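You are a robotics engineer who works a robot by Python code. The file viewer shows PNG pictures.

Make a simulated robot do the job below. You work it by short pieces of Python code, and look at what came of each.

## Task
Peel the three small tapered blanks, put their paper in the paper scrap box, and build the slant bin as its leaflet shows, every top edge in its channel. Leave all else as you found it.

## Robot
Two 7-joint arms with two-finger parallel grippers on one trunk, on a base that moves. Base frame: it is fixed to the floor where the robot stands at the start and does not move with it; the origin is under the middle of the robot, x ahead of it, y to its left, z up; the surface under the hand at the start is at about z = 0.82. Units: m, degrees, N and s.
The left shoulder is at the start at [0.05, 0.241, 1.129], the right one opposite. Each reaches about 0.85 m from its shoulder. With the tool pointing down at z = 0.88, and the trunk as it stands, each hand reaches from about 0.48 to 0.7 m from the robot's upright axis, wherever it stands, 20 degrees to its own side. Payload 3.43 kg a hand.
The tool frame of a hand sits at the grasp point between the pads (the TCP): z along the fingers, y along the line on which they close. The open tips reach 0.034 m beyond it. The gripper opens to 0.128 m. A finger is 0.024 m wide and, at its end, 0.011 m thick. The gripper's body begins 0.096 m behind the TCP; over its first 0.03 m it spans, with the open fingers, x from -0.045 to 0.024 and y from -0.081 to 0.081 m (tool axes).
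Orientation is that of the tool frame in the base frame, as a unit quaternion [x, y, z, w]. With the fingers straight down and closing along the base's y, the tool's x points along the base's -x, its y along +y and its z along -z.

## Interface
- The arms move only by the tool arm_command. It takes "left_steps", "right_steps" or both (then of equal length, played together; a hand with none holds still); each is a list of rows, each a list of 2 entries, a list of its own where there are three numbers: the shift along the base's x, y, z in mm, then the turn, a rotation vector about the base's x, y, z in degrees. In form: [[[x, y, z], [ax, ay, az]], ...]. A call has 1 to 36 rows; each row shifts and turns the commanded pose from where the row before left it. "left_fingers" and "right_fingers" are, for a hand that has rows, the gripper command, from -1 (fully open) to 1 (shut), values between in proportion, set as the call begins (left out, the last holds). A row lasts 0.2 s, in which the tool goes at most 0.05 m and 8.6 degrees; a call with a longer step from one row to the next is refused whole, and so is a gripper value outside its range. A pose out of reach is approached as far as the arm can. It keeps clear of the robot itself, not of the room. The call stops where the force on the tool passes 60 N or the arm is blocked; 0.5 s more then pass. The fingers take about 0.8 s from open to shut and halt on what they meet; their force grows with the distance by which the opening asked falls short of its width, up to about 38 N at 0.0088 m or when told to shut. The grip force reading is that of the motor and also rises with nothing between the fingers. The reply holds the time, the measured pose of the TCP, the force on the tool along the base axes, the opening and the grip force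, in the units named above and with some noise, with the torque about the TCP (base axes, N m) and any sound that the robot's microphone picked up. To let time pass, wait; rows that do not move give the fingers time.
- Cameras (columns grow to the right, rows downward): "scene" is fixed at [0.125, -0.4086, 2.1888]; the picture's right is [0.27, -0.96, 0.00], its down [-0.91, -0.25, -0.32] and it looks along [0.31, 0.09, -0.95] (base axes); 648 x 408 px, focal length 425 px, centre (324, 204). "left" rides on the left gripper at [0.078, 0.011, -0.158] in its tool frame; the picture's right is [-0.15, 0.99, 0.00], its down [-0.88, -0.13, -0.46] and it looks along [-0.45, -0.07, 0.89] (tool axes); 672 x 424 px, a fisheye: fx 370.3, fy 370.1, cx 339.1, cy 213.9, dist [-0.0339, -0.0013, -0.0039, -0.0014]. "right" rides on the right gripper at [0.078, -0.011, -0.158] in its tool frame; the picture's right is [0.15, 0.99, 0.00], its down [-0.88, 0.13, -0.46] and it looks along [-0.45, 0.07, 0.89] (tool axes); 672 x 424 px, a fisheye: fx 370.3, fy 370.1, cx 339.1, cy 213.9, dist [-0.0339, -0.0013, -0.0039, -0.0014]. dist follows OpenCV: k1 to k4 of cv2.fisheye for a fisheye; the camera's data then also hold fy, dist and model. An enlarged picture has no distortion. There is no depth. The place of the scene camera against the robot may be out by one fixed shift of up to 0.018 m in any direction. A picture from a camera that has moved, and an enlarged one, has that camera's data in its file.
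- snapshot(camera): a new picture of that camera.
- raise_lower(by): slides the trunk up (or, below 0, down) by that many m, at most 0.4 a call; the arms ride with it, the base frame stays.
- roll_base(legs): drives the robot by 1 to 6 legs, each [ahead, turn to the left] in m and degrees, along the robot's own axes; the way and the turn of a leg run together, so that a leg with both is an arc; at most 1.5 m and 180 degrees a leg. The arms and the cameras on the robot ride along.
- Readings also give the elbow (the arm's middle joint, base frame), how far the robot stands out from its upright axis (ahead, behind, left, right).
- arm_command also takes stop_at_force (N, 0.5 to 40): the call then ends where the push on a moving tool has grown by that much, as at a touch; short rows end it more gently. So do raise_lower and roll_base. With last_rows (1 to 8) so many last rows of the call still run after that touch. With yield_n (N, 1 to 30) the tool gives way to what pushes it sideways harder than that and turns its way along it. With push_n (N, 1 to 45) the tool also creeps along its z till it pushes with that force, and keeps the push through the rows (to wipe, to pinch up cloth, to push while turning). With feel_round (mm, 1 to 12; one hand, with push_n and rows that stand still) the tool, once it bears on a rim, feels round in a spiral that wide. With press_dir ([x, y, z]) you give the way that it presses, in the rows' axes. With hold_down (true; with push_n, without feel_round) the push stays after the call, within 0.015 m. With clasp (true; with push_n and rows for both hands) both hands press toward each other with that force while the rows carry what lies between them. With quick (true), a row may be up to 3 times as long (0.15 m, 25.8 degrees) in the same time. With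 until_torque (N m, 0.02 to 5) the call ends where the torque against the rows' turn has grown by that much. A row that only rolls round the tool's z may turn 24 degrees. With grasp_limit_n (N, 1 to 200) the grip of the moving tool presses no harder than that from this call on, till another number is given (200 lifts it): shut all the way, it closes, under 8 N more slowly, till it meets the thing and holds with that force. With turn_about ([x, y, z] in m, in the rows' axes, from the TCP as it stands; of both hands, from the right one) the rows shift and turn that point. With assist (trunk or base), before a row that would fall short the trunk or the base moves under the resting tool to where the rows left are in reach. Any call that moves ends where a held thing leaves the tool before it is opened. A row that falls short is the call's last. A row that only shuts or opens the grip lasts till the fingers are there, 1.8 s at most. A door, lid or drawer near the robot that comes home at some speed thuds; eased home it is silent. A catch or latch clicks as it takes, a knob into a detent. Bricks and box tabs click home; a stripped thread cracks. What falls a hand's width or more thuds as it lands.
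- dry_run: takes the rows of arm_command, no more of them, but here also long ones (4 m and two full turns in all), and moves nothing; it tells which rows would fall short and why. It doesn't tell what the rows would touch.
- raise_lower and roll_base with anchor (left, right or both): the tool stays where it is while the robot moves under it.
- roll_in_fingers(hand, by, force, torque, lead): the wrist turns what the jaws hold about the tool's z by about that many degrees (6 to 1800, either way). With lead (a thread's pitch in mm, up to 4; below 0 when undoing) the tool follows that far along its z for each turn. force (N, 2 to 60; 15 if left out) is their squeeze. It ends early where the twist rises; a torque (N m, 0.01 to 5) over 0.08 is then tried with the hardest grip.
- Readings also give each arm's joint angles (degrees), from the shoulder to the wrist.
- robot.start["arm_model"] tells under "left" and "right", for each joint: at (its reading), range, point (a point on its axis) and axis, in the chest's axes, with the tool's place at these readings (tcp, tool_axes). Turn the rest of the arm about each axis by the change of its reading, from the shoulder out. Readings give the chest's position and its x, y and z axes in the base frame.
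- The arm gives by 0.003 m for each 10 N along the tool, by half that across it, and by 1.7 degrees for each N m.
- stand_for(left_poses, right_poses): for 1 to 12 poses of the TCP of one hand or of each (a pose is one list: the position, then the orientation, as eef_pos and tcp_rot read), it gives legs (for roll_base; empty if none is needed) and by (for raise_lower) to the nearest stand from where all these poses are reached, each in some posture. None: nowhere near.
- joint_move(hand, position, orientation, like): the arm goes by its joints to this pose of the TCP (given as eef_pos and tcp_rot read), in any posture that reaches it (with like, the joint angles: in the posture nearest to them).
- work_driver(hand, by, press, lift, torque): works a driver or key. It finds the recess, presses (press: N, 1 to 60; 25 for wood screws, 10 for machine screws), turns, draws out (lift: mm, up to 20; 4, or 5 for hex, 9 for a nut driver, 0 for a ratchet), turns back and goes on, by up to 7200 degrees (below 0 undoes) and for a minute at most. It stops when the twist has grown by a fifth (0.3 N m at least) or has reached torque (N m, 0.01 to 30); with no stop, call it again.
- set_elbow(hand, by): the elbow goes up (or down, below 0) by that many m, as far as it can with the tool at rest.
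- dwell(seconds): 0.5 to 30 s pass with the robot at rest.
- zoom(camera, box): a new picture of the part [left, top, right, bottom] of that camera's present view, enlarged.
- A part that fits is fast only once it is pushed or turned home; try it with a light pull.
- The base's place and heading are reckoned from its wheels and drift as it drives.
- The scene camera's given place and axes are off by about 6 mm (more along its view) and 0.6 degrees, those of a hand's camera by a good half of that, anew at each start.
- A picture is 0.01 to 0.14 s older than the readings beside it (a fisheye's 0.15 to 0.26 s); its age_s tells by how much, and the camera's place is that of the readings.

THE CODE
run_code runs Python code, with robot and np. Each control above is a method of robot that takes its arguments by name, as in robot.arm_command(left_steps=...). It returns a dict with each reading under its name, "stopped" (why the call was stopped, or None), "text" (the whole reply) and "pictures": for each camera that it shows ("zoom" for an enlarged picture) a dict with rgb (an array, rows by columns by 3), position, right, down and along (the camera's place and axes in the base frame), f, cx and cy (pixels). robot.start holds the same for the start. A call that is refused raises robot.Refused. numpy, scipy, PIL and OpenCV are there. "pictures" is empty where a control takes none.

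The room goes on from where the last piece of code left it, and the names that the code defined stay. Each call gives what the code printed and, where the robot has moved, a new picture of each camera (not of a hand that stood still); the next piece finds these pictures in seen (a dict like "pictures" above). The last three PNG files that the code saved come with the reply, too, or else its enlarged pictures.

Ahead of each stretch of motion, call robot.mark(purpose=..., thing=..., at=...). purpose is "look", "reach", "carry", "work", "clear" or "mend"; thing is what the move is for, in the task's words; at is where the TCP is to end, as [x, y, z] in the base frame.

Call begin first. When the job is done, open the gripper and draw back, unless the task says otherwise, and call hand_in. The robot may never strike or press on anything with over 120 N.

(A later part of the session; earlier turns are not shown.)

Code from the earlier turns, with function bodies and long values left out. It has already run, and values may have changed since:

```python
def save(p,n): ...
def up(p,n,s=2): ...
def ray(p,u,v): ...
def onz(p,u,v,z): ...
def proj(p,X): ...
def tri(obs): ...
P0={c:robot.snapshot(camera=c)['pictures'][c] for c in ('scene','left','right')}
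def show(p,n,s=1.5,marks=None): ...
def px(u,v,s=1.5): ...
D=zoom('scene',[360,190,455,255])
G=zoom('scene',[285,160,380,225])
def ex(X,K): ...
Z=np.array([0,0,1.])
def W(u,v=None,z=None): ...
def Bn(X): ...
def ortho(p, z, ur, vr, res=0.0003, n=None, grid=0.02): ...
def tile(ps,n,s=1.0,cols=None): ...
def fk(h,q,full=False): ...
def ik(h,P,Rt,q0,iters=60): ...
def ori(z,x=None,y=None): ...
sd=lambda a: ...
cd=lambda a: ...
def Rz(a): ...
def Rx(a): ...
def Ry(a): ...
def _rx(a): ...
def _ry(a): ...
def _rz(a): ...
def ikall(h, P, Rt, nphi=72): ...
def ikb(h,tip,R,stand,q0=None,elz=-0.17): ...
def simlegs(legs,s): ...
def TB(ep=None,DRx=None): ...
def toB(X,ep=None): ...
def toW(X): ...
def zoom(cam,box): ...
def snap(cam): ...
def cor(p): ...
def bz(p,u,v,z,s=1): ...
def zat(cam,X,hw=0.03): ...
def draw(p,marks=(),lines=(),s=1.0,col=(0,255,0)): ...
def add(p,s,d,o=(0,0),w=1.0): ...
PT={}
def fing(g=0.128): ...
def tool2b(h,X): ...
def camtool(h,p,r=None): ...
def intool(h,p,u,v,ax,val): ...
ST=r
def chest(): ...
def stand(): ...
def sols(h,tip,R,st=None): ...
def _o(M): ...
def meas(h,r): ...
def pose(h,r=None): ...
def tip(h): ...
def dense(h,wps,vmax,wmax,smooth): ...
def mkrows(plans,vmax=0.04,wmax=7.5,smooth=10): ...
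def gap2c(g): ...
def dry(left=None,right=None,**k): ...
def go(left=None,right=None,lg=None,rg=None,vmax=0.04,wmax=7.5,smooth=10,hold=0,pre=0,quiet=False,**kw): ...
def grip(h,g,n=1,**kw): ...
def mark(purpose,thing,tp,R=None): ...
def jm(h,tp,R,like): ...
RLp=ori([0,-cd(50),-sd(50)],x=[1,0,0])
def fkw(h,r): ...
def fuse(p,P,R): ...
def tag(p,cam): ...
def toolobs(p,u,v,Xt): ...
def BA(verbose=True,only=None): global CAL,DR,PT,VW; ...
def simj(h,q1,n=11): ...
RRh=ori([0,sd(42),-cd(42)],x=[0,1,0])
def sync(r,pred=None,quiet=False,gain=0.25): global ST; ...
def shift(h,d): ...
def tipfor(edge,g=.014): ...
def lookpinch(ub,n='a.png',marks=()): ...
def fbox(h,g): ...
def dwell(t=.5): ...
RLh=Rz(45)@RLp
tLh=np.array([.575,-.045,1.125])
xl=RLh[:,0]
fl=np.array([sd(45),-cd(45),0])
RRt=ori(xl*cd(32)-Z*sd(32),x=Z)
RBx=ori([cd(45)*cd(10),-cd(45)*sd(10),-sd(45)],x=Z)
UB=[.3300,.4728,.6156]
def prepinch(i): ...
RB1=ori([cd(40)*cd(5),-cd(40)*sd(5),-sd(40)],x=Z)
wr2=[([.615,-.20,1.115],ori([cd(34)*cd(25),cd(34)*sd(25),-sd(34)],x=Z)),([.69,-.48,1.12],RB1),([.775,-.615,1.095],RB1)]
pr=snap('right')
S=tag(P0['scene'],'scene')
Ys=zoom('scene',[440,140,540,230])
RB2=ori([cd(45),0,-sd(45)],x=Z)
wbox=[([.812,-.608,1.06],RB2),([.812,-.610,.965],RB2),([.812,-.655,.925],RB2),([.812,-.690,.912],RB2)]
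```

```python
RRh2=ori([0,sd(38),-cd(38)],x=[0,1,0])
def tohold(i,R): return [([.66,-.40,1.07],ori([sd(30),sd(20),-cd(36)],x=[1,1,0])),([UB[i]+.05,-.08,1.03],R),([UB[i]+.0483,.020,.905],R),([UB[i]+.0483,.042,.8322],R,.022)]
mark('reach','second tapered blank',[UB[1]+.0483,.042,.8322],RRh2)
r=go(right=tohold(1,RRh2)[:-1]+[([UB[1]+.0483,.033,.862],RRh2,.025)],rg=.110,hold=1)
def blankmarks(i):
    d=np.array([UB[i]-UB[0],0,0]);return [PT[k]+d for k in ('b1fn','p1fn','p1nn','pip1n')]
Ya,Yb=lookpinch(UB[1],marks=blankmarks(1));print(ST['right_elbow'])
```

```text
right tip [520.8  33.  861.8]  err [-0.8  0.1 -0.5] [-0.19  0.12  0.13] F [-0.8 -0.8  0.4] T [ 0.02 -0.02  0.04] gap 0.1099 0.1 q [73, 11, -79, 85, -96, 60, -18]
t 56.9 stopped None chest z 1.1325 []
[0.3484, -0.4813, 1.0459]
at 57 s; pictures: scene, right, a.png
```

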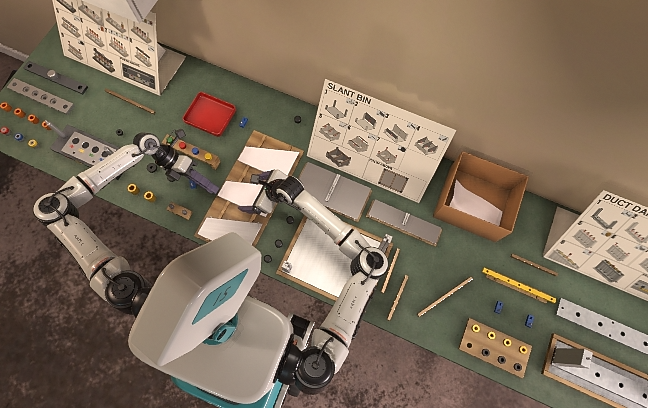

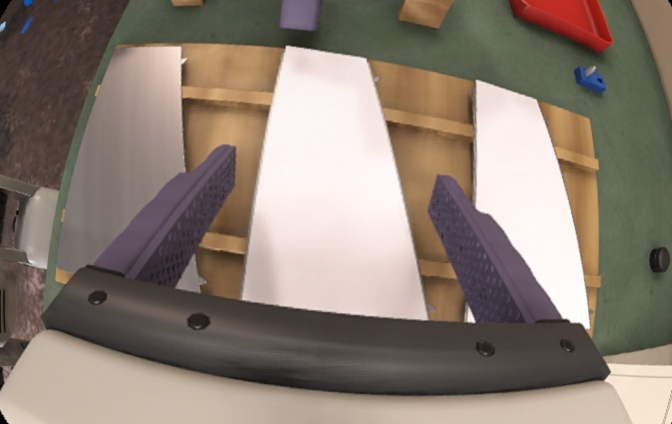

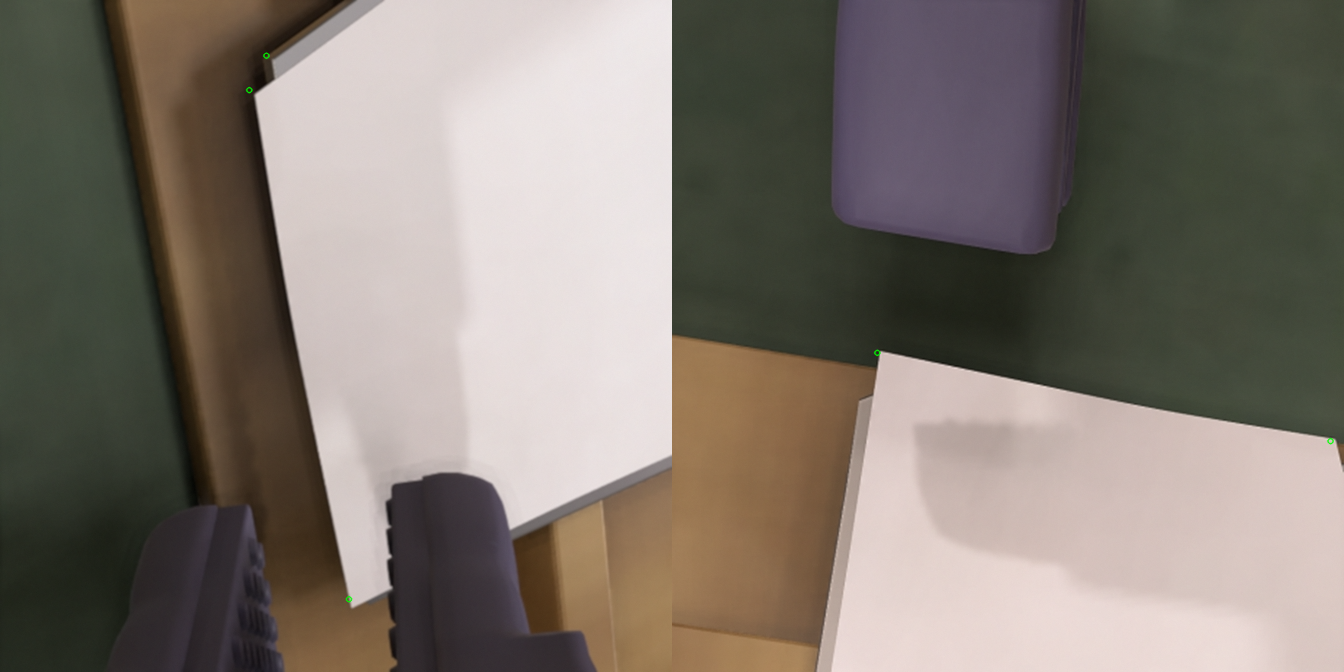

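```python
shift('left',[.4,.3,-.3])
def clamp_pinch(i,R):
    r=go(right=[([UB[i]+.0483,.042,.8322],R)],left=[([UB[i]+.0096,.1326,.8353],RLp)],vmax=.015,smooth=6)
    mark('work','small tapered blank',[UB[i]+.0483,.042,.8322],R)
    r=grip('right',0,grasp_limit_n=30)
    mark('work','paper of the tapered blank',[UB[i]+.0096,.1326,.8353],RLp)
    r=grip('left',0)
    r=go(left=[([UB[i]+.0105,.124,.852],RLp)],vmax=.007,smooth=4,hold=1)
clamp_pinch(1,RRh2)
```

```text
left tip [482.2 132.4 835.1]  err [-0.6 -1.  -0.7] [ 0.06  0.08 -0.19] F [ 0.5 -0.1  0.2] T [0.03 0.   0.01] gap 0.0136 0.0 q [81, 71, -95, 94, -53, 67, 7]
right tip [520.8  42.1 832.4]  err [-1.1  0.4  1.1] [-0.23  0.1   0.09] F [-0.6 -0.1  0.9] T [0.03 0.   0.  ] gap 0.1099 0.0 q [71, 9, -80, 82, -98, 58, -20]
t 58.2 stopped None chest z 1.1325 []
right tip [520.8  42.1 832.4]  err [-0.9  0.3  0.7] [-0.12  0.06  0.03] F [ 0.1 -0.2  0.1] T [0.   0.03 0.  ] gap 0.0964 30.6 q [71, 9, -80, 82, -98, 58, -20]
t 59.2 stopped None chest z 1.1325 []
left tip [482.2 132.4 835.1]  err [-0.6 -1.7  3.5] [-0.34 -0.19 -0.17] F [-0.2 -0.5  2.6] T [-0.23 -0.05 -0.01] gap 0.003 38.2 q [81, 71, -95, 94, -52, 67, 6]
t 60.0 stopped None chest z 1.1326 []
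left tip [483.4 124.2 851.9]  err [ 0.6  0.9 -0.3] [ 0.1   0.1  -0.23] F [-0.1 -0.4  0. ] T [-0.02  0.03 -0.05] gap 0.0013 38.3 q [82, 71, -94, 95, -53, 68, 10]
t 61.3 stopped None chest z 1.1325 []
at 61 s; pictures: scene, right, left
```

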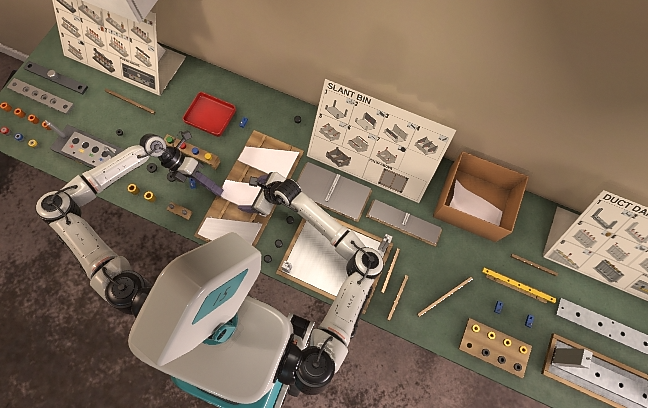

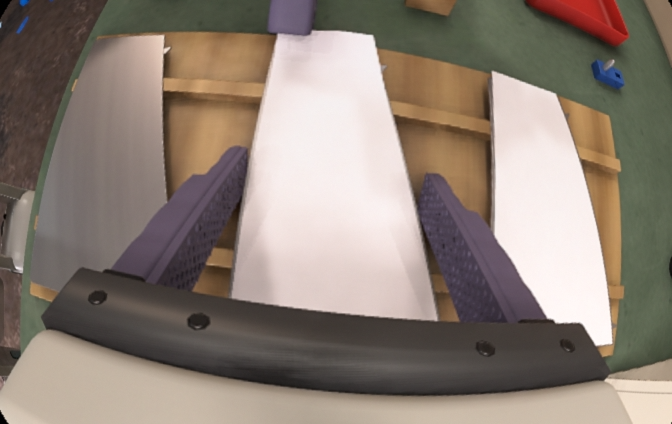

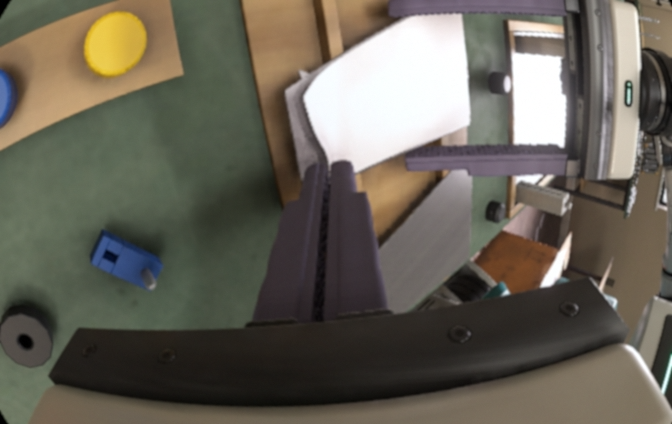

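```python
def peel(i):
    d=UB[i]-UB[0]
    mark('work','paper of the tapered blank',[.385+d,.065,1.05],RLp)
    return go(left=[([.343+d,.105,.877],RLp),([.352+d,.074,.940],RLp),([.368+d,.055,1.005],RLp),([.385+d,.068,1.05],RLp),([.405+d,.085,1.085],Rz(12)@RLp)],vmax=.018,smooth=8)
def meet(i,R,tLh):
    d=UB[i]-UB[0];tRt=tLh+xl*.020+fl*.026-Z*.060
    mark('clear','small tapered blank',[.379+d,.025,.875],R)
    grip('right',.110,grasp_limit_n=200)
    mark('reach','paper of the tapered blank',tRt,RRt)
    a=tip('left')
    return go(left=[((a+tLh)/2+[0,.035,.005],Rz(28)@RLp),(tLh,RLh),(tLh+[0,0,1e-4],RLh,2e-5)],right=[([.379+d,.025,.875],R),([.385+d,-.065,1.00],R),(tRt-.085*RRt[:,2],RRt),(tRt,RRt,.025)],hold=1)
r=peel(1)
if not r['stopped'] and np.linalg.norm(r['left_contact_force'])<2.5: r=meet(1,RRh2,np.array([.625,-.025,1.125]))
```

```text
left tip [ 548.    84.9 1085. ]  err [ 0.8 -0.5  0.1] [-0.11 -0.01  0.23] F [-0.2  0.3 -0.1] T [ 0.   -0.01 -0.02] gap 0.0013 37.2 q [108, 60, -85, 87, -51, 84, 42]
t 65.1 stopped None chest z 1.1298 []
right tip [520.8  42.1 832.4]  err [-0.6  0.4  0.7] [-0.16  0.03 -0.01] F [ 0.2 -0.2 -0.1] T [0. 0. 0.] gap 0.1103 0.0 q [71, 10, -80, 83, -98, 58, -19]
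t 66.0 stopped None chest z 1.1298 []
left tip [ 624.6  -25.  1125. ]  err [-1.7 -0.1 -0.4] [ 0.11 -0.23 -0.19] F [-0.5  0.4  0.5] T [-0.01 -0.01 -0.06] gap 0.0013 38.3 q [118, 44, -93, 94, -71, 65, 94]
right tip [ 657.7  -29.1 1065.1]  err [0.3 0.9 0.4] [-0.27 -0.26 -0.18] F [-0.4  0.7 -0.1] T [ 0.01  0.01 -0.01] gap 0.1103 0.0 q [87, 21, -73, 99, -125, 59, 40]
t 69.9 stopped None chest z 1.1336 []
at 70 s; pictures: scene, right, left
```

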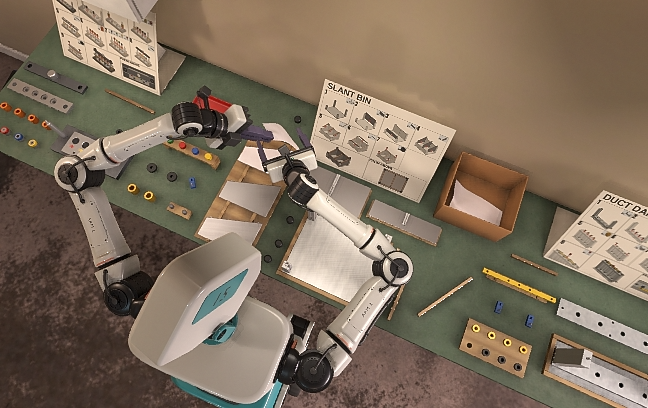

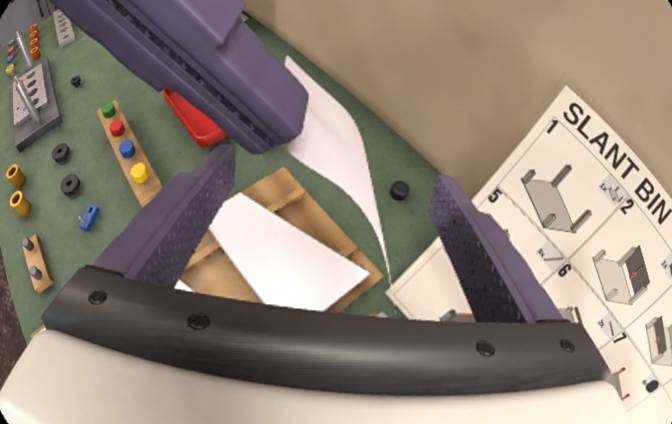

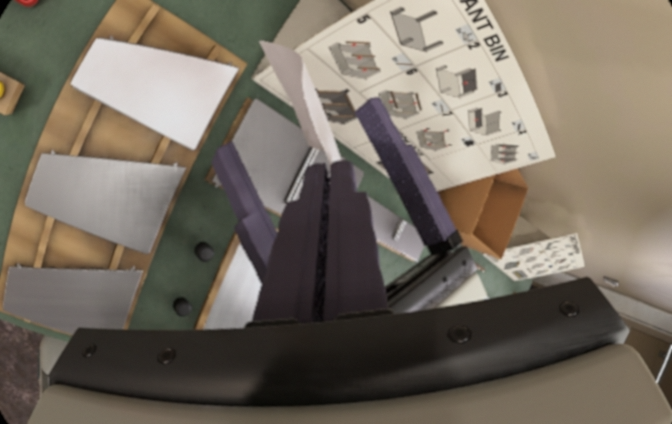

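```python
r=grip('right',0)
tile([zoom('right',[230,30,430,300]),zoom('left',[210,10,400,200])],'a.png',s=.6)
```

```text
right tip [ 657.7  -29.1 1065.1]  err [-0.3  0.5  0.9] [ 0.29 -0.04  0.03] F [0.  0.2 0.1] T [ 0.01 -0.02  0.03] gap 0.0017 38.1 q [87, 22, -72, 99, -125, 59, 40]
t 71.7 stopped None chest z 1.1335 []
at 72 s; pictures: scene, right, a.png
```

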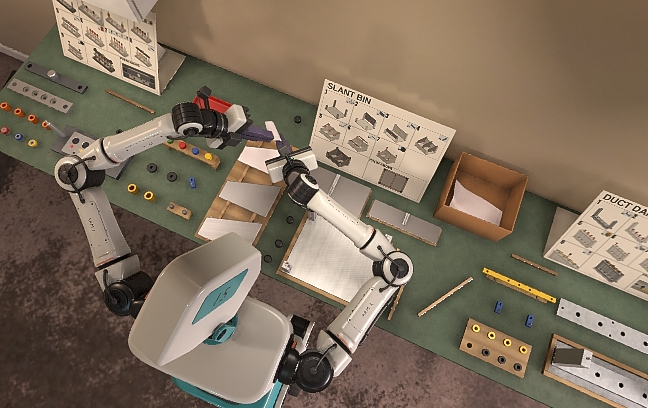

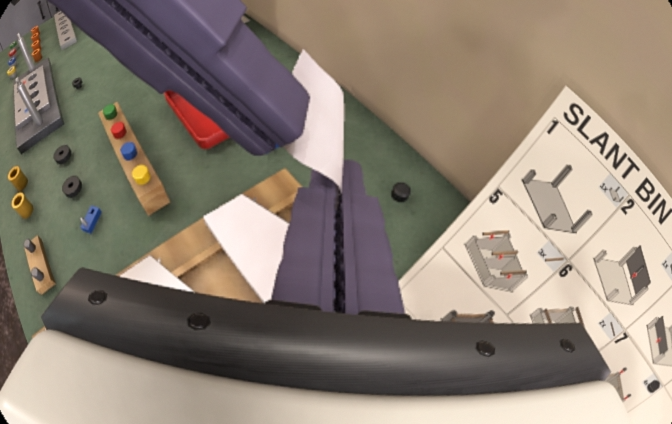

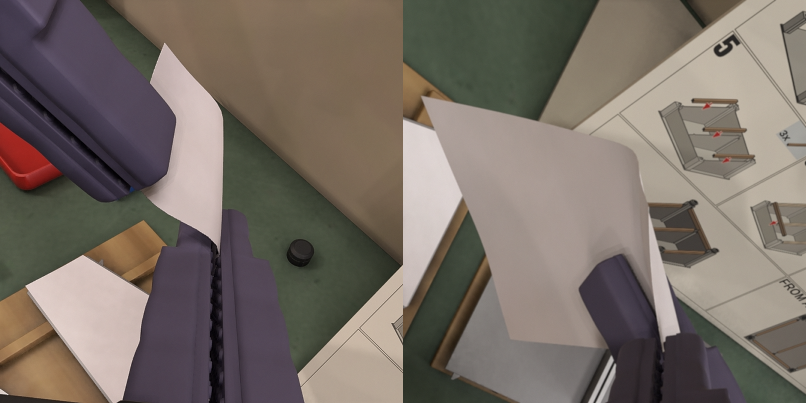

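```python
Ya=zat('right',[.568,.26,.885],.07);Ys=zat('scene',[.568,.26,.885],.07)
pts=[[.568,v,.885] for v in (.224,.269,.314,.359)]+[[.585,.195,.872],[.551,.195,.872]]
tile([draw(Ya,marks=pts),draw(Ys,marks=pts)],'a.png',s=.75)
```

```text
at 72 s; pictures: a.png
```

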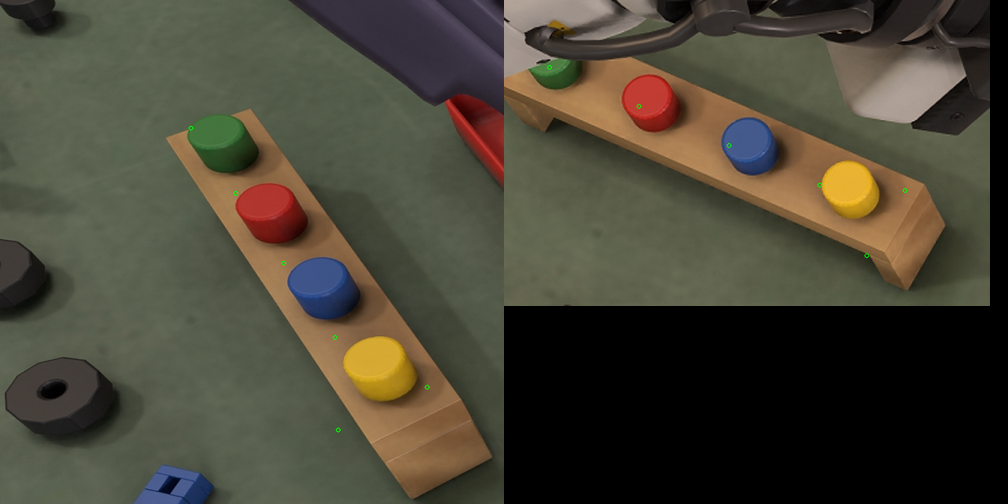

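```python
for n,a,b in [('y',(376,361),(846-504,183)),('b',(320,276),(747-504,140)),('r',(265,202),(648-504,98)),('far corner',(461,399),(924-504,184)),('near corner',(371,442),(884-504,251))]:
    print(n,tri([(cor(Ya),*px(*a,.75)),(cor(Ys),*px(*b,.75))]))
tile([np.zeros((8,8,3),np.uint8)],'a.png')
```

```text
y (array([0.5766, 0.2197, 0.8703]), [1.4, 1.4])
b (array([0.5768, 0.269 , 0.8721]), [0.4, 0.4])
r (array([0.576 , 0.3182, 0.8729]), [0.6, 0.6])
far corner (array([0.5942, 0.1936, 0.8593]), [0.9, 0.9])
near corner (array([0.5584, 0.1933, 0.8605]), [0.9, 0.9])
at 72 s; pictures: a.png
```

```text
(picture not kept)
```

```python
RLp=ori([0,-cd(53),-sd(53)],x=[1,0,0])
def tobox(leftplan):
    mark('clear','paper of the tapered blank',tip('left'),RLh)
    grip('left',leftplan[0])
    mark('carry','paper of the tapered blank',[.812,-.69,.912],RB2)
    a=tip('right')
    r=go(left=leftplan[1],right=[([min(a[0],.66)-.01,-.19,1.115],ori([cd(34)*cd(22),cd(34)*sd(22),-sd(34)],x=Z)),([.70,-.48,1.12],RB1),([.805,-.608,1.10],RB2)]+[(w[0],w[1],.028) for w in wbox[1:]])
    if r['stopped']: return r
    mark('clear','paper of the tapered blank',[.75,-.66,1.05],RB2)
    return grip('right',.07,n=2)
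r=tobox((.014,[([.635,.10,1.03],Rz(15)@RLp),([UB[2]+.0096,.165,.91],RLp),([UB[2]+.0096,.145,.852],RLp,.02)]))
r=go(right=[([.79,-.685,.98],RB2),([.745,-.63,1.04],RB2)],hold=1)
```

```text
left tip [ 624.6  -25.  1125. ]  err [-0.7 -0.1  0.3] [ 0.04 -0.11 -0.11] F [ 0.7 -0.5 -1.1] T [0.01 0.02 0.  ] gap 0.0135 0.1 q [118, 44, -93, 93, -71, 65, 94]
t 72.8 stopped None chest z 1.1335 []
left tip [625.1 144.8 852.1]  err [-0.4 -0.5  0.5] [-0.2   0.14  0.27] F [ 0.9 -0.6 -0.2] T [-0.01  0.01  0.  ] gap 0.0135 0.0 q [84, 44, -91, 50, -53, 83, -1]
right tip [ 812.  -690.   911.9]  err [-0.2  0.1 -0.8] [ 0.15 -0.22 -0.22] F [-0.5  0.3  0. ] T [ 0.   -0.01  0.03] gap 0.0017 38.3 q [76, 54, -64, 44, -97, 50, -13]
t 78.6 stopped None chest z 1.1239 []
right tip [ 812.  -690.   911.9]  err [-0.2  0.  -0.4] [ 0.03 -0.12 -0.03] F [0.1 0.2 0.1] T [-0.01  0.01 -0.02] gap 0.0697 0.1 q [76, 54, -64, 44, -97, 50, -13]
t 79.9 stopped None chest z 1.1239 []
right tip [ 745.1 -629.7 1039.9]  err [ 0.   1.3 -0.6] [ 0.05 -0.24 -0.18] F [-0.5  0.6 -0.6] T [-0.    0.01  0.  ] gap 0.0697 0.1 q [86, 67, -64, 76, -105, 67, 11]
t 81.8 stopped None chest z 1.1239 []
at 82 s; pictures: scene, right, left
```

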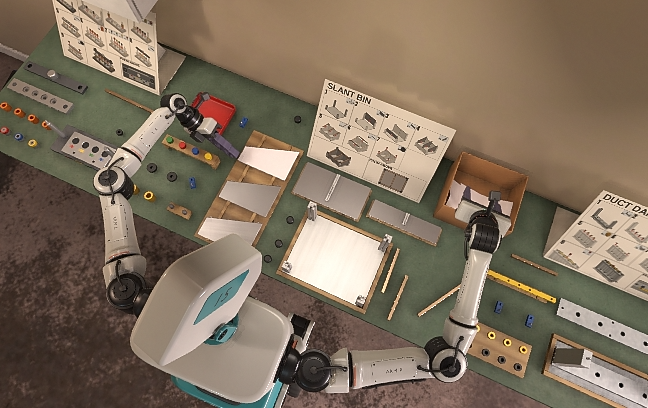

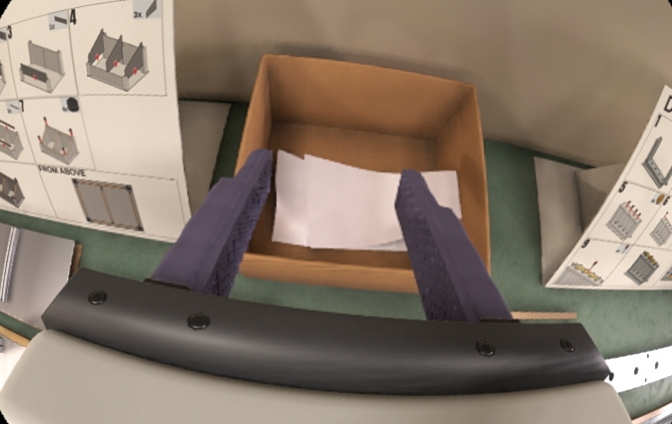

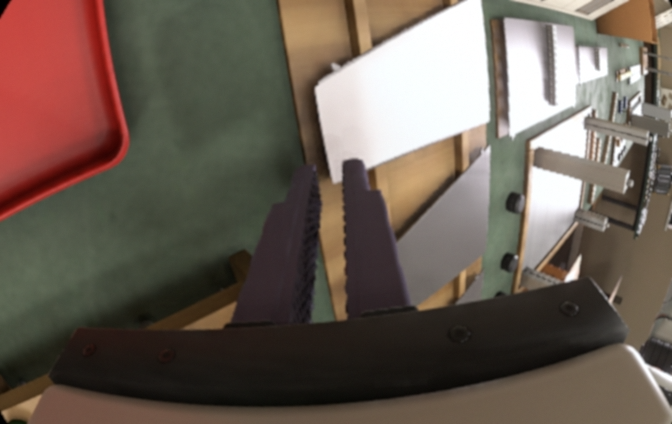

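```python
w3=[([.67,-.40,1.07],ori([sd(30),sd(20),-cd(36)],x=[1,1,0])),([.655,-.06,1.02],RRh),([UB[2]+.0483,.015,.905],RRh),([UB[2]+.0483,.033,.862],RRh,.025)]
rows,_=mkrows({'right':w3+[([UB[2]+.0483,.042,.8322],RRh)]});t=robot.dry_run(right_steps=rows['right'])['text'];print(t)
if 'every row' in t:
    mark('reach','third tapered blank',[UB[2]+.0483,.042,.8322],RRh)
    r=go(right=w3,rg=.110,hold=1)
    Ya,Yb=lookpinch(UB[2],marks=blankmarks(2));print(ST['right_elbow'])
```

```text
every row is in reach
right tip [664.   32.9 861.8]  err [ 0.4 -0.2 -0.6] [-0.31 -0.03  0.03] F [-0.3  0.8  0. ] T [0.01 0.   0.  ] gap 0.1096 0.1 q [78, -5, -69, 34, -81, 66, -57]
t 86.6 stopped None chest z 1.1235 []
[0.3607, -0.3955, 1.0624]
at 87 s; pictures: scene, right, a.png
```

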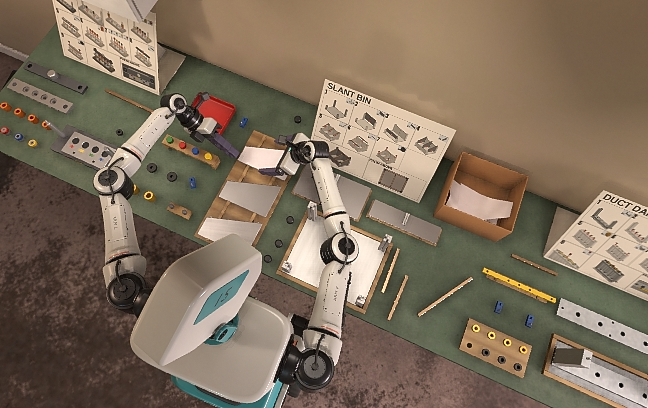

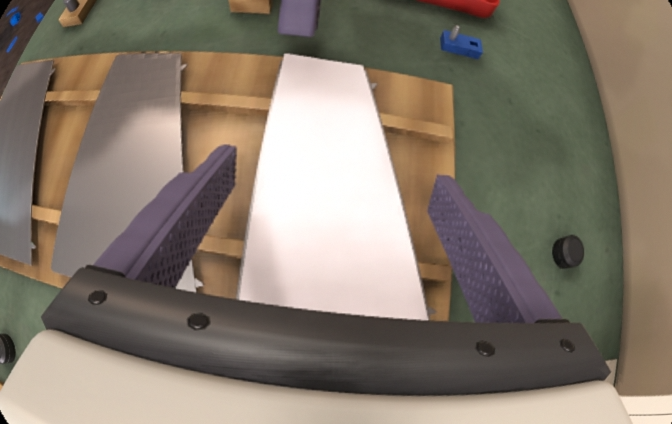

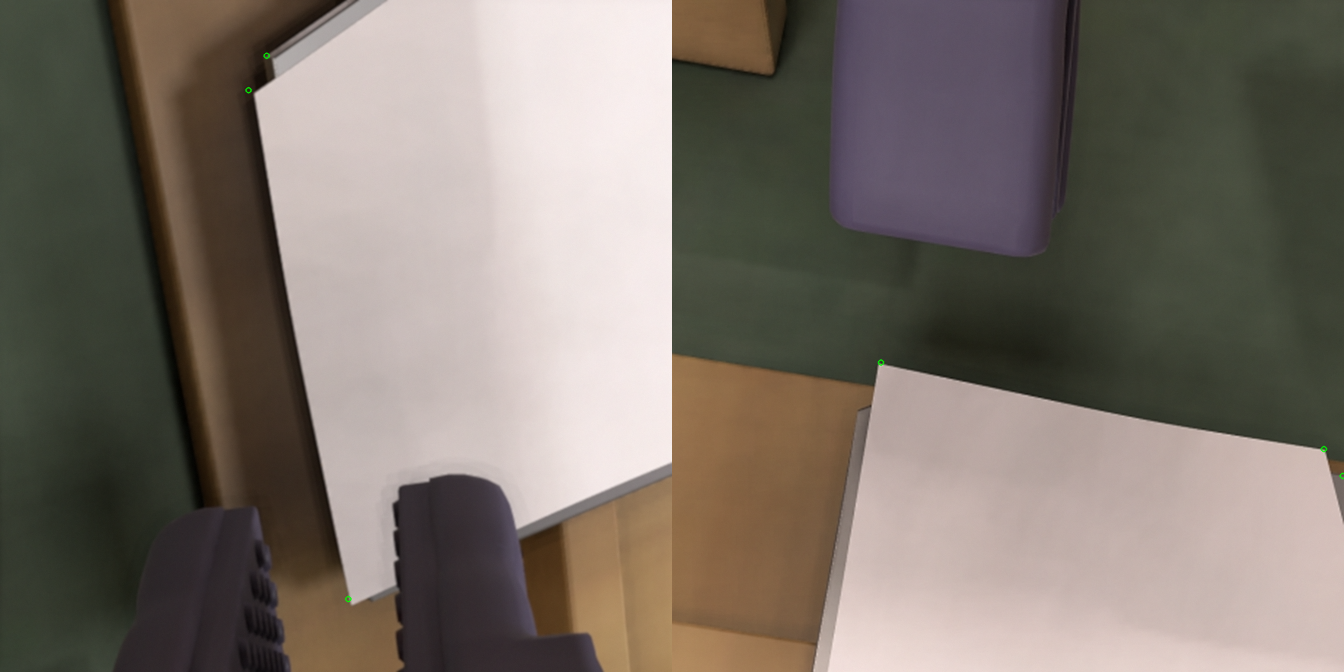

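```python
shift('left',[.3,.4,-.3])
pr=snap('right');C4=zat('right',[.842,.015,.835],.03)
clamp_pinch(2,RRh)
tile([draw(C4,marks=[[.842,.015,.835]])],'a.png',s=.5)
```

```text
left tip [625.3 132.5 835.2]  err [ 0.4 -0.1 -0.6] [-0.16  0.11  0.27] F [-0.4  0.1  0.1] T [-0.03  0.04 -0.02] gap 0.0135 0.0 q [83, 43, -91, 51, -53, 80, 0]
right tip [663.9  42.  832.1]  err [-0.   0.1 -0.2] [-0.22  0.03  0.03] F [-0.   0.1 -0.5] T [ 0.01 -0.02  0.02] gap 0.1096 0.1 q [76, -9, -69, 28, -81, 64, -61]
t 87.6 stopped None chest z 1.1235 []
right tip [663.9  42.  832.1]  err [-0.   0.1 -0.2] [-0.07 -0.05 -0.01] F [-0.2 -0.4 -0.1] T [-0.05  0.02 -0.03] gap 0.097 28.9 q [76, -9, -69, 29, -81, 64, -61]
t 88.6 stopped None chest z 1.1235 []
left tip [625.3 132.5 835.2]  err [-0.3 -0.4  3.5] [-0.25 -0.72  0.11] F [-0.2 -0.3  1.3] T [-0.18  0.01 -0.02] gap 0.0029 37.8 q [83, 44, -91, 52, -53, 80, 0]
t 89.6 stopped None chest z 1.1236 []
left tip [626.2 123.9 852.1]  err [ 0.2 -0.5  0.6] [ 0.21 -0.37 -0.28] F [ 0.4 -0.6  0.4] T [ 0.   -0.01  0.  ] gap 0.0015 38.3 q [85, 44, -91, 54, -53, 81, 2]
t 90.9 stopped None chest z 1.1235 []
at 91 s; pictures: scene, right, left, a.png
```

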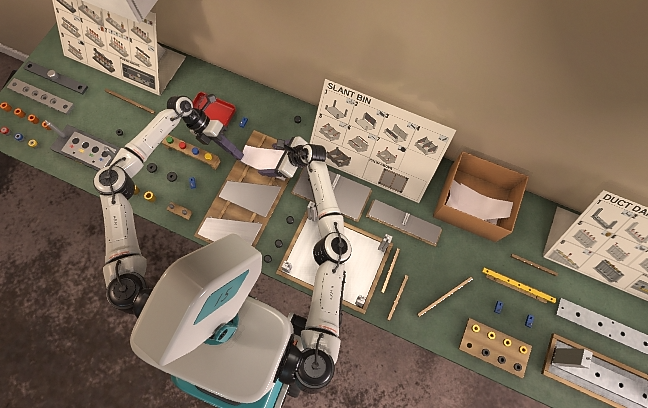

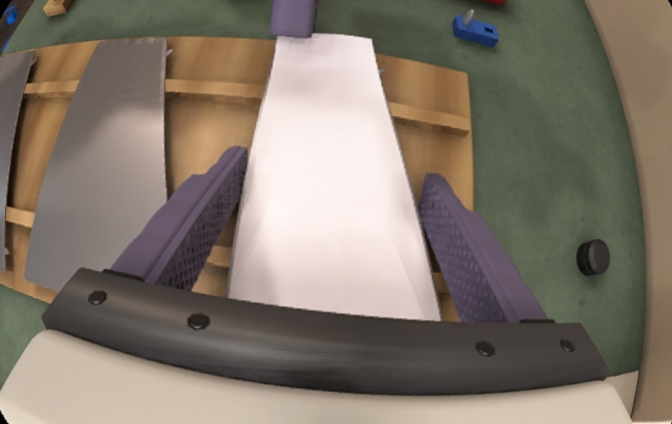

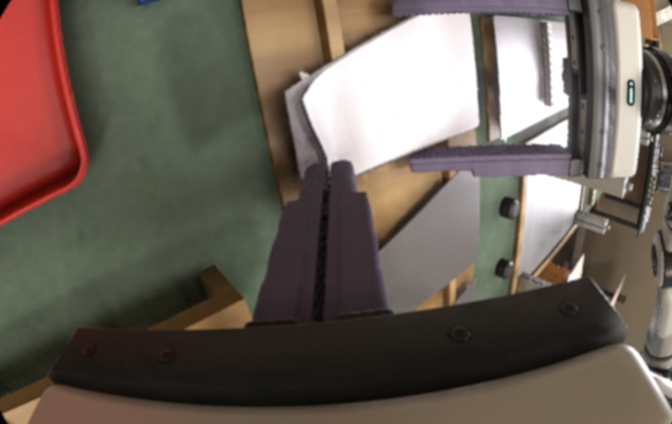

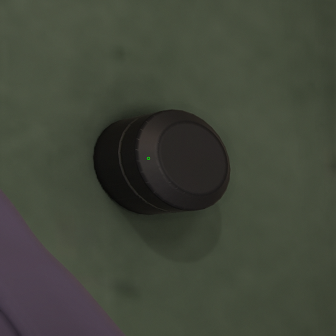

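```python
C4obs=(C4,*px(193,158,.5))
RLh=Rz(45)@RLp
wp=[([.628,.105,.877],RLp),([.636,.074,.940],RLp),([.648,.055,1.005],RLp),([.658,.068,1.05],RLp),([.668,.085,1.085],Rz(15)@RLp)]
mark('work','paper of the third tapered blank',wp[-1][0],RLp)
r=go(left=wp,vmax=.018,smooth=8)
if not r['stopped'] and np.linalg.norm(r['left_contact_force'])<2.5:
    tLh=np.array([.690,-.005,1.125]);tRt=tLh+xl*.020+fl*.026-Z*.060
    mark('clear','third tapered blank',[.664,.025,.875],RRh);grip('right',.110,grasp_limit_n=200)
    mark('reach','paper of the third tapered blank',tRt,RRt)
    r=go(left=[([.682,.075,1.11],Rz(28)@RLp),(tLh,RLh),(tLh+[0,0,1e-4],RLh,2e-5)],right=[([.664,.025,.875],RRh),([.645,-.075,1.00],RRh),(tRt-.085*RRt[:,2],RRt),(tRt,RRt,.025)],hold=1)
```

```text
left tip [ 667.9   84.9 1085. ]  err [-0.4 -0.4 -0. ] [ 0.15  0.09 -0.06] F [-0.4  0.1  0.5] T [ 0.04 -0.   -0.02] gap 0.0015 38.2 q [108, 35, -88, 47, -55, 92, 31]
t 94.6 stopped None chest z 1.1235 []
right tip [663.9  42.  832.1]  err [ 0.2 -0.3 -0.3] [-0.07 -0.17 -0.01] F [-0.1 -0.1  0.2] T [ 0.03 -0.02 -0.03] gap 0.1099 0.1 q [76, -9, -69, 28, -81, 64, -61]
t 95.7 stopped None chest z 1.1235 []
left tip [ 689.9   -4.9 1125.1]  err [-0.7  0.1 -0.2] [ 0.05 -0.17  0.33] F [-0.6  0.1 -0.4] T [-0.03 -0.01 -0.03] gap 0.0015 38.2 q [118, 34, -95, 71, -66, 70, 81]
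right tip [ 722.6   -9.  1065.1]  err [0.5 0.6 0.3] [ 0.15 -0.18  0.29] F [ 0.2 -0.9 -0.4] T [-0.    0.02  0.03] gap 0.1099 0.0 q [89, 14, -73, 79, -118, 52, 27]
t 99.4 stopped None chest z 1.1258 []
at 100 s; pictures: scene, right, left
```

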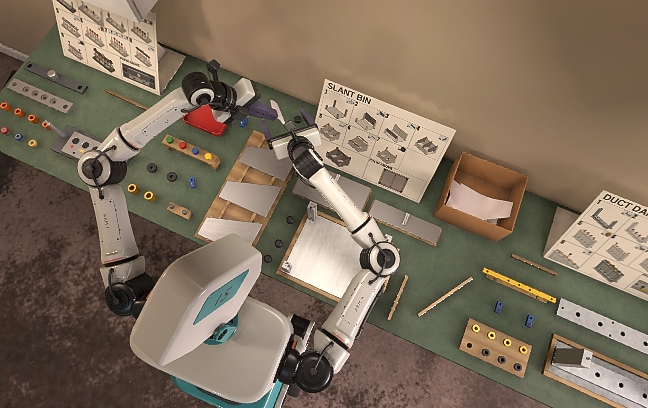

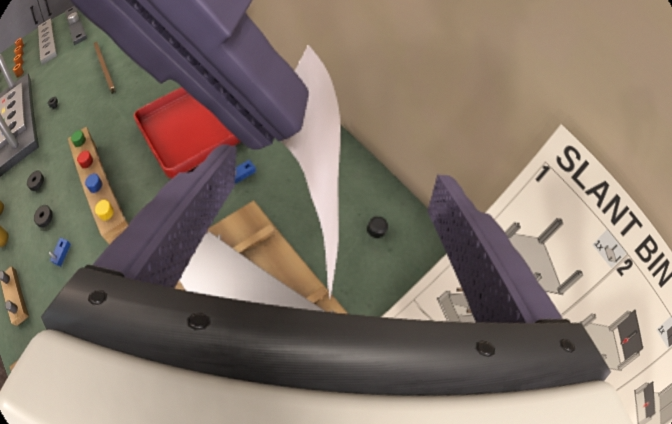

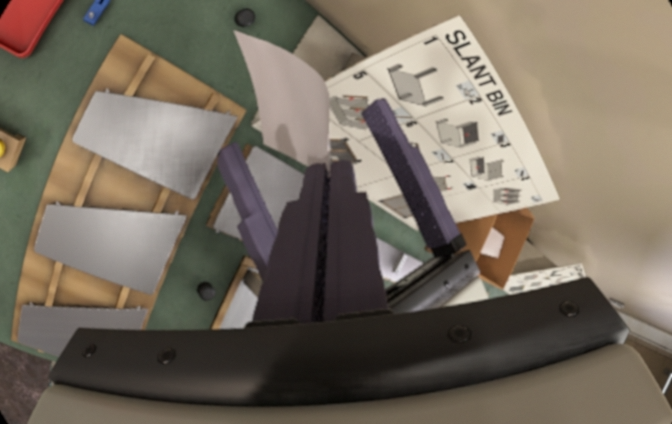

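```python
r=grip('right',0)
def sheetR(t,n): t=np.array(t,float);n=np.array(n,float);return np.stack([np.cross(t,n),t,n],1)   # columns a,t,n
def best(h,tp,R,q0=None):
    s=sols(h,tp,R);s=s[s[:,9]>-0.13]
    if len(s)==0: return None
    return s[np.argmax(np.minimum(s[:,10],35)-(0 if q0 is None else .1*np.abs(s[:,:7]-q0[:7]).max(1)))]
lam=28
PickS=ori([0,0,-1],x=[1,0,0]);pickT=np.array([0,0,-.008])
RecvS=ori([sd(lam),-cd(lam),0],x=[1,0,0]);recvT=np.array([-.040,.061-.030,0])
Sfin=sheetR([0,0,1],[-1,0,0])
for z in (.885,1.03): print('ins',best('left',np.array([.541,-.3125,z])+Sfin@recvT,Sfin@RecvS).round(0))
out=[]
for psi in (20,35,50,65,80):
  for phi in (0,15,30,45):
    n=-np.array([cd(psi)*cd(phi),sd(psi)*cd(phi),-sd(phi)]);t=np.array([cd(psi)*sd(phi),sd(psi)*sd(phi),cd(phi)]);S_=sheetR(t,n)
    for c in ([.55,-.15,1.06],[.6,-.2,1.06],[.6,-.12,1.06],[.55,-.22,1.08],[.62,-.25,1.08]):
        a=best('right',np.array(c)+S_@pickT,S_@PickS);b=best('left',np.array(c)+S_@recvT,S_@RecvS)
        if a is not None and b is not None: out.append((round(min(a[10],b[10])),psi,phi,c,a[:7].round(0).tolist(),b[:7].round(0).tolist()))
for o in sorted(out,key=lambda o:-o[0])[:10]: print(o)
tile([zoom('right',[230,30,430,300]),zoom('left',[210,10,400,200])],'a.png',s=.5)
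```

```text
left tip [ 689.9   -4.9 1125.1]  err [ 0.6  0.1 -0.5] [-0.   -0.09  0.12] F [ 0.4  0.1 -0.5] T [ 0.02 -0.03 -0.07] gap 0.0015 38.1 q [117, 34, -95, 71, -66, 70, 81]
right tip [ 722.6   -9.  1065.1]  err [-0.4 -0.1  0.6] [ 0.1  -0.22  0.31] F [-0.3  0.2  0.4] T [ 0.01 -0.04  0.07] gap 0.0018 37.9 q [89, 14, -73, 80, -118, 52, 27]
t 101.1 stopped None chest z 1.1258 []
ins [ 96.   6. -93.  77. -72.  64. -25.   0.   0.   0.  29.]
ins [110.   3. -86.  67. -61.  77. -27.   0.   0.   0.  26.]
(41, 80, 15, [0.6, -0.2, 1.06], [53.0, 46.0, -35.0, 96.0, -63.0, 60.0, 43.0], [119.0, 18.0, -88.0, 94.0, -82.0, 74.0, 72.0])
(39, 50, 45, [0.62, -0.25, 1.08], [87.0, 51.0, -60.0, 105.0, -90.0, 73.0, 98.0], [96.0, 17.0, -70.0, 62.0, -57.0, 76.0, 18.0])
(39, 80, 15, [0.6, -0.12, 1.06], [61.0, 40.0, -49.0, 97.0, -68.0, 49.0, 50.0], [117.0, 31.0, -87.0, 102.0, -82.0, 76.0, 66.0])
(38, 65, 45, [0.6, -0.12, 1.06], [84.0, 32.0, -59.0, 99.0, -93.0, 73.0, 92.0], [79.0, 40.0, -51.0, 93.0, -72.0, 77.0, 37.0])
(38, 80, 30, [0.62, -0.25, 1.08], [69.0, 46.0, -41.0, 86.0, -67.0, 77.0, 49.0], [103.0, 16.0, -72.0, 90.0, -91.0, 74.0, 72.0])
(37, 50, 45, [0.6, -0.12, 1.06], [82.0, 30.0, -58.0, 106.0, -108.0, 78.0, 115.0], [98.0, 37.0, -79.0, 74.0, -45.0, 78.0, 8.0])
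(37, 65, 30, [0.62, -0.25, 1.08], [56.0, 42.0, -23.0, 102.0, -89.0, 77.0, 71.0], [97.0, 16.0, -65.0, 81.0, -84.0, 78.0, 48.0])
(37, 80, 0, [0.6, -0.12, 1.06], [61.0, 45.0, -62.0, 97.0, -33.0, 33.0, 16.0], [129.0, 19.0, -98.0, 97.0, -78.0, 78.0, 65.0])
(37, 80, 30, [0.6, -0.2, 1.06], [63.0, 42.0, -38.0, 95.0, -75.0, 73.0, 56.0], [96.0, 25.0, -66.0, 101.0, -94.0, 78.0, 73.0])
(37, 80, 45, [0.6, -0.2, 1.06], [87.0, 43.0, -64.0, 90.0, -70.0, 75.0, 61.0], [76.0, 27.0, -48.0, 107.0, -99.0, 76.0, 71.0])
at 101 s; pictures: scene, right, a.png
```

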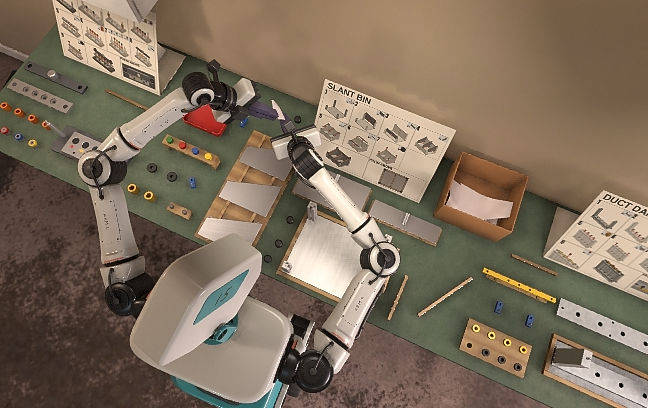

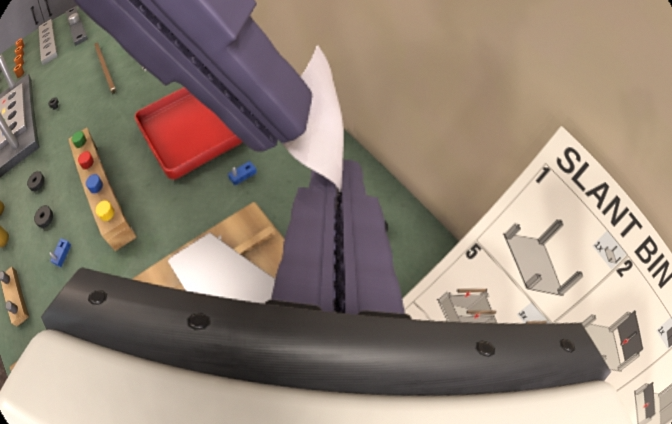

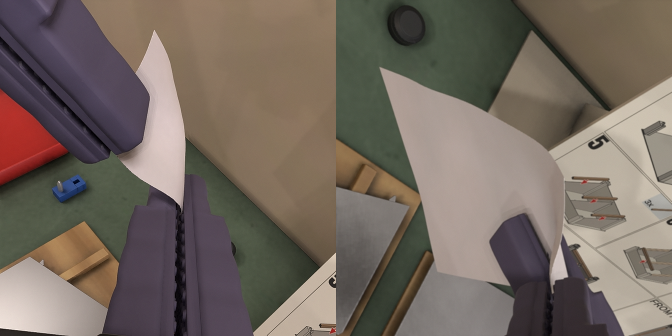

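```python
def psiphi(psi,phi): return sheetR([cd(psi)*sd(phi),sd(psi)*sd(phi),cd(phi)],-np.array([cd(psi)*cd(phi),sd(psi)*cd(phi),-sd(phi)]))
SH=psiphi(65,40);cH=np.array([.59,-.16,1.08]);RLw=SH@RecvS;tLw=cH+SH@recvT
print(tLw,tLw-.15*RLw[:,2])
r=tobox((.034,[([.62,.06,1.19],Rz(30)@RLp),(tLw-.15*RLw[:,2],RLw)]))
r=go(right=[([.79,-.685,.98],RB2),([.745,-.63,1.04],RB2)],hold=1)
```

```text
[ 0.5622 -0.125   1.1037] [ 0.5343 -0.0181  1.2052]
left tip [ 689.9   -4.9 1125.1]  err [-0.8 -0.6  0.3] [ 0.02 -0.07  0.1 ] F [ 0.8 -0.5 -0.5] T [-0.01  0.03 -0.01] gap 0.0346 0.1 q [118, 34, -95, 71, -66, 70, 81]
t 102.4 stopped None chest z 1.1258 []
left tip [ 534.1  -18.1 1205. ]  err [-0.5 -0.2 -0.4] [ 0.23  0.34 -0.08] F [0.9 0.2 0. ] T [0.02 0.   0.  ] gap 0.0346 0.0 q [116, 49, -78, 86, -47, 81, 32]
right tip [ 812.1 -689.9  911.7]  err [ 0.4  0.3 -1.1] [0.01 0.23 0.19] F [ 0.5 -0.6  0.8] T [ 0.   -0.03  0.  ] gap 0.0018 38.4 q [77, 54, -65, 42, -96, 50, -14]
t 108.2 stopped None chest z 1.1253 []
right tip [ 812.1 -689.9  911.7]  err [ 0.  -0.1 -0.1] [-0.04  0.1  -0.35] F [-0.1 -0.2  0. ] T [0.   0.03 0.01] gap 0.07 0.1 q [77, 54, -65, 43, -97, 50, -13]
t 109.5 stopped None chest z 1.1253 []
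right tip [ 744.8 -629.8 1040. ]  err [-0.5  1.  -0. ] [-0.05  0.21 -0.24] F [-0.   0.7 -0.5] T [-0.02 -0.01  0.  ] gap 0.07 0.1 q [87, 67, -64, 76, -105, 67, 11]
t 111.6 stopped None chest z 1.1253 []
at 112 s; pictures: scene, right, left
```

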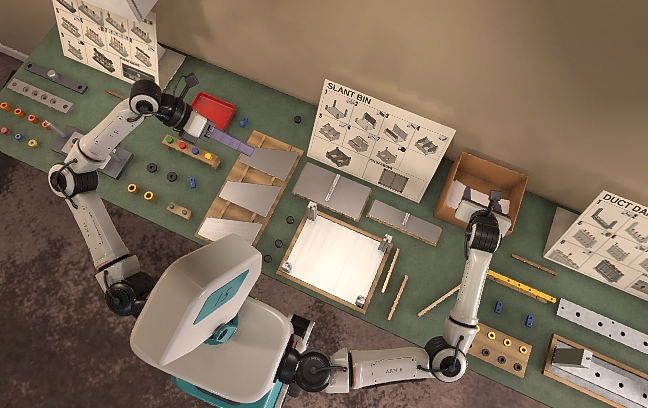

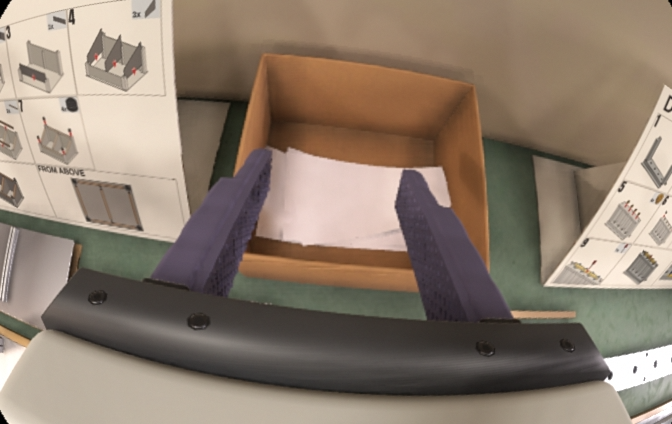

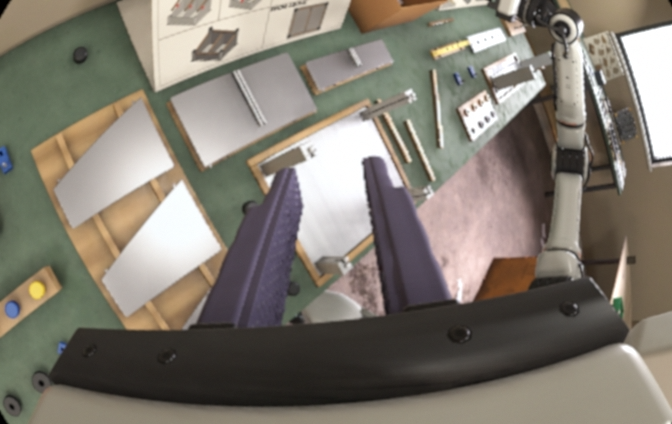

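```python
print([bz(G,*a,0.8345,2) for a in [(146,401),(960,751),(345,24),(1127,352),(330,34),(1131,368)]])
print([bz(D,*a,0.8345,2) for a in [(154,315),(1001,675),(248,119),(1071,469)]])
RV=ori([0,0,-1],x=[0,1,0])
mark('reach','back wall of the slant bin',[.652,-.208,.8255],RV)
r=go(right=[([.68,-.42,1.05],ori([sd(20),0,-cd(20)],x=[1,1,0])),([.652,-.23,.97],RV),([.652,-.208,.91],RV),([.652,-.208,.862],RV,.025)],rg=.128,hold=1)
Ya=zat('right',[.592,-.19,.8345],.045);Yb=zat('right',[.713,-.19,.8345],.045)
w1=[[.5919,-.0884,.8345],[.5918,-.327,.8345],[.7135,-.327,.8345],[.7135,-.0884,.8345],[.5919,-.0884,.8345]]
tile([draw(Ya,lines=[w1]),draw(Yb,lines=[w1])],'a.png',s=.75)
```

```text
[array([591.5, -88.6, 834.5]), array([ 592.4, -327.1,  834.5]), array([714.3, -90.5, 834.5]), array([ 715. , -324.4,  834.5]), array([709.9, -88. , 834.5]), array([ 711.1, -327.1,  834.5])]
[array([ 622.5, -353.5,  834.5]), array([ 623.8, -591.7,  834.5]), array([ 683.8, -355.4,  834.5]), array([ 683.9, -589.7,  834.5])]
right tip [ 651.9 -207.9  861.9]  err [-0.7  0.4 -0.3] [-0.01 -0.1   0.01] F [-0.1 -0.  -0.5] T [0.   0.03 0.  ] gap 0.1278 0.2 q [86, 11, -80, 56, -98, 95, -43]
t 115.8 stopped None chest z 1.1253 []
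at 116 s; pictures: scene, right, a.png
```

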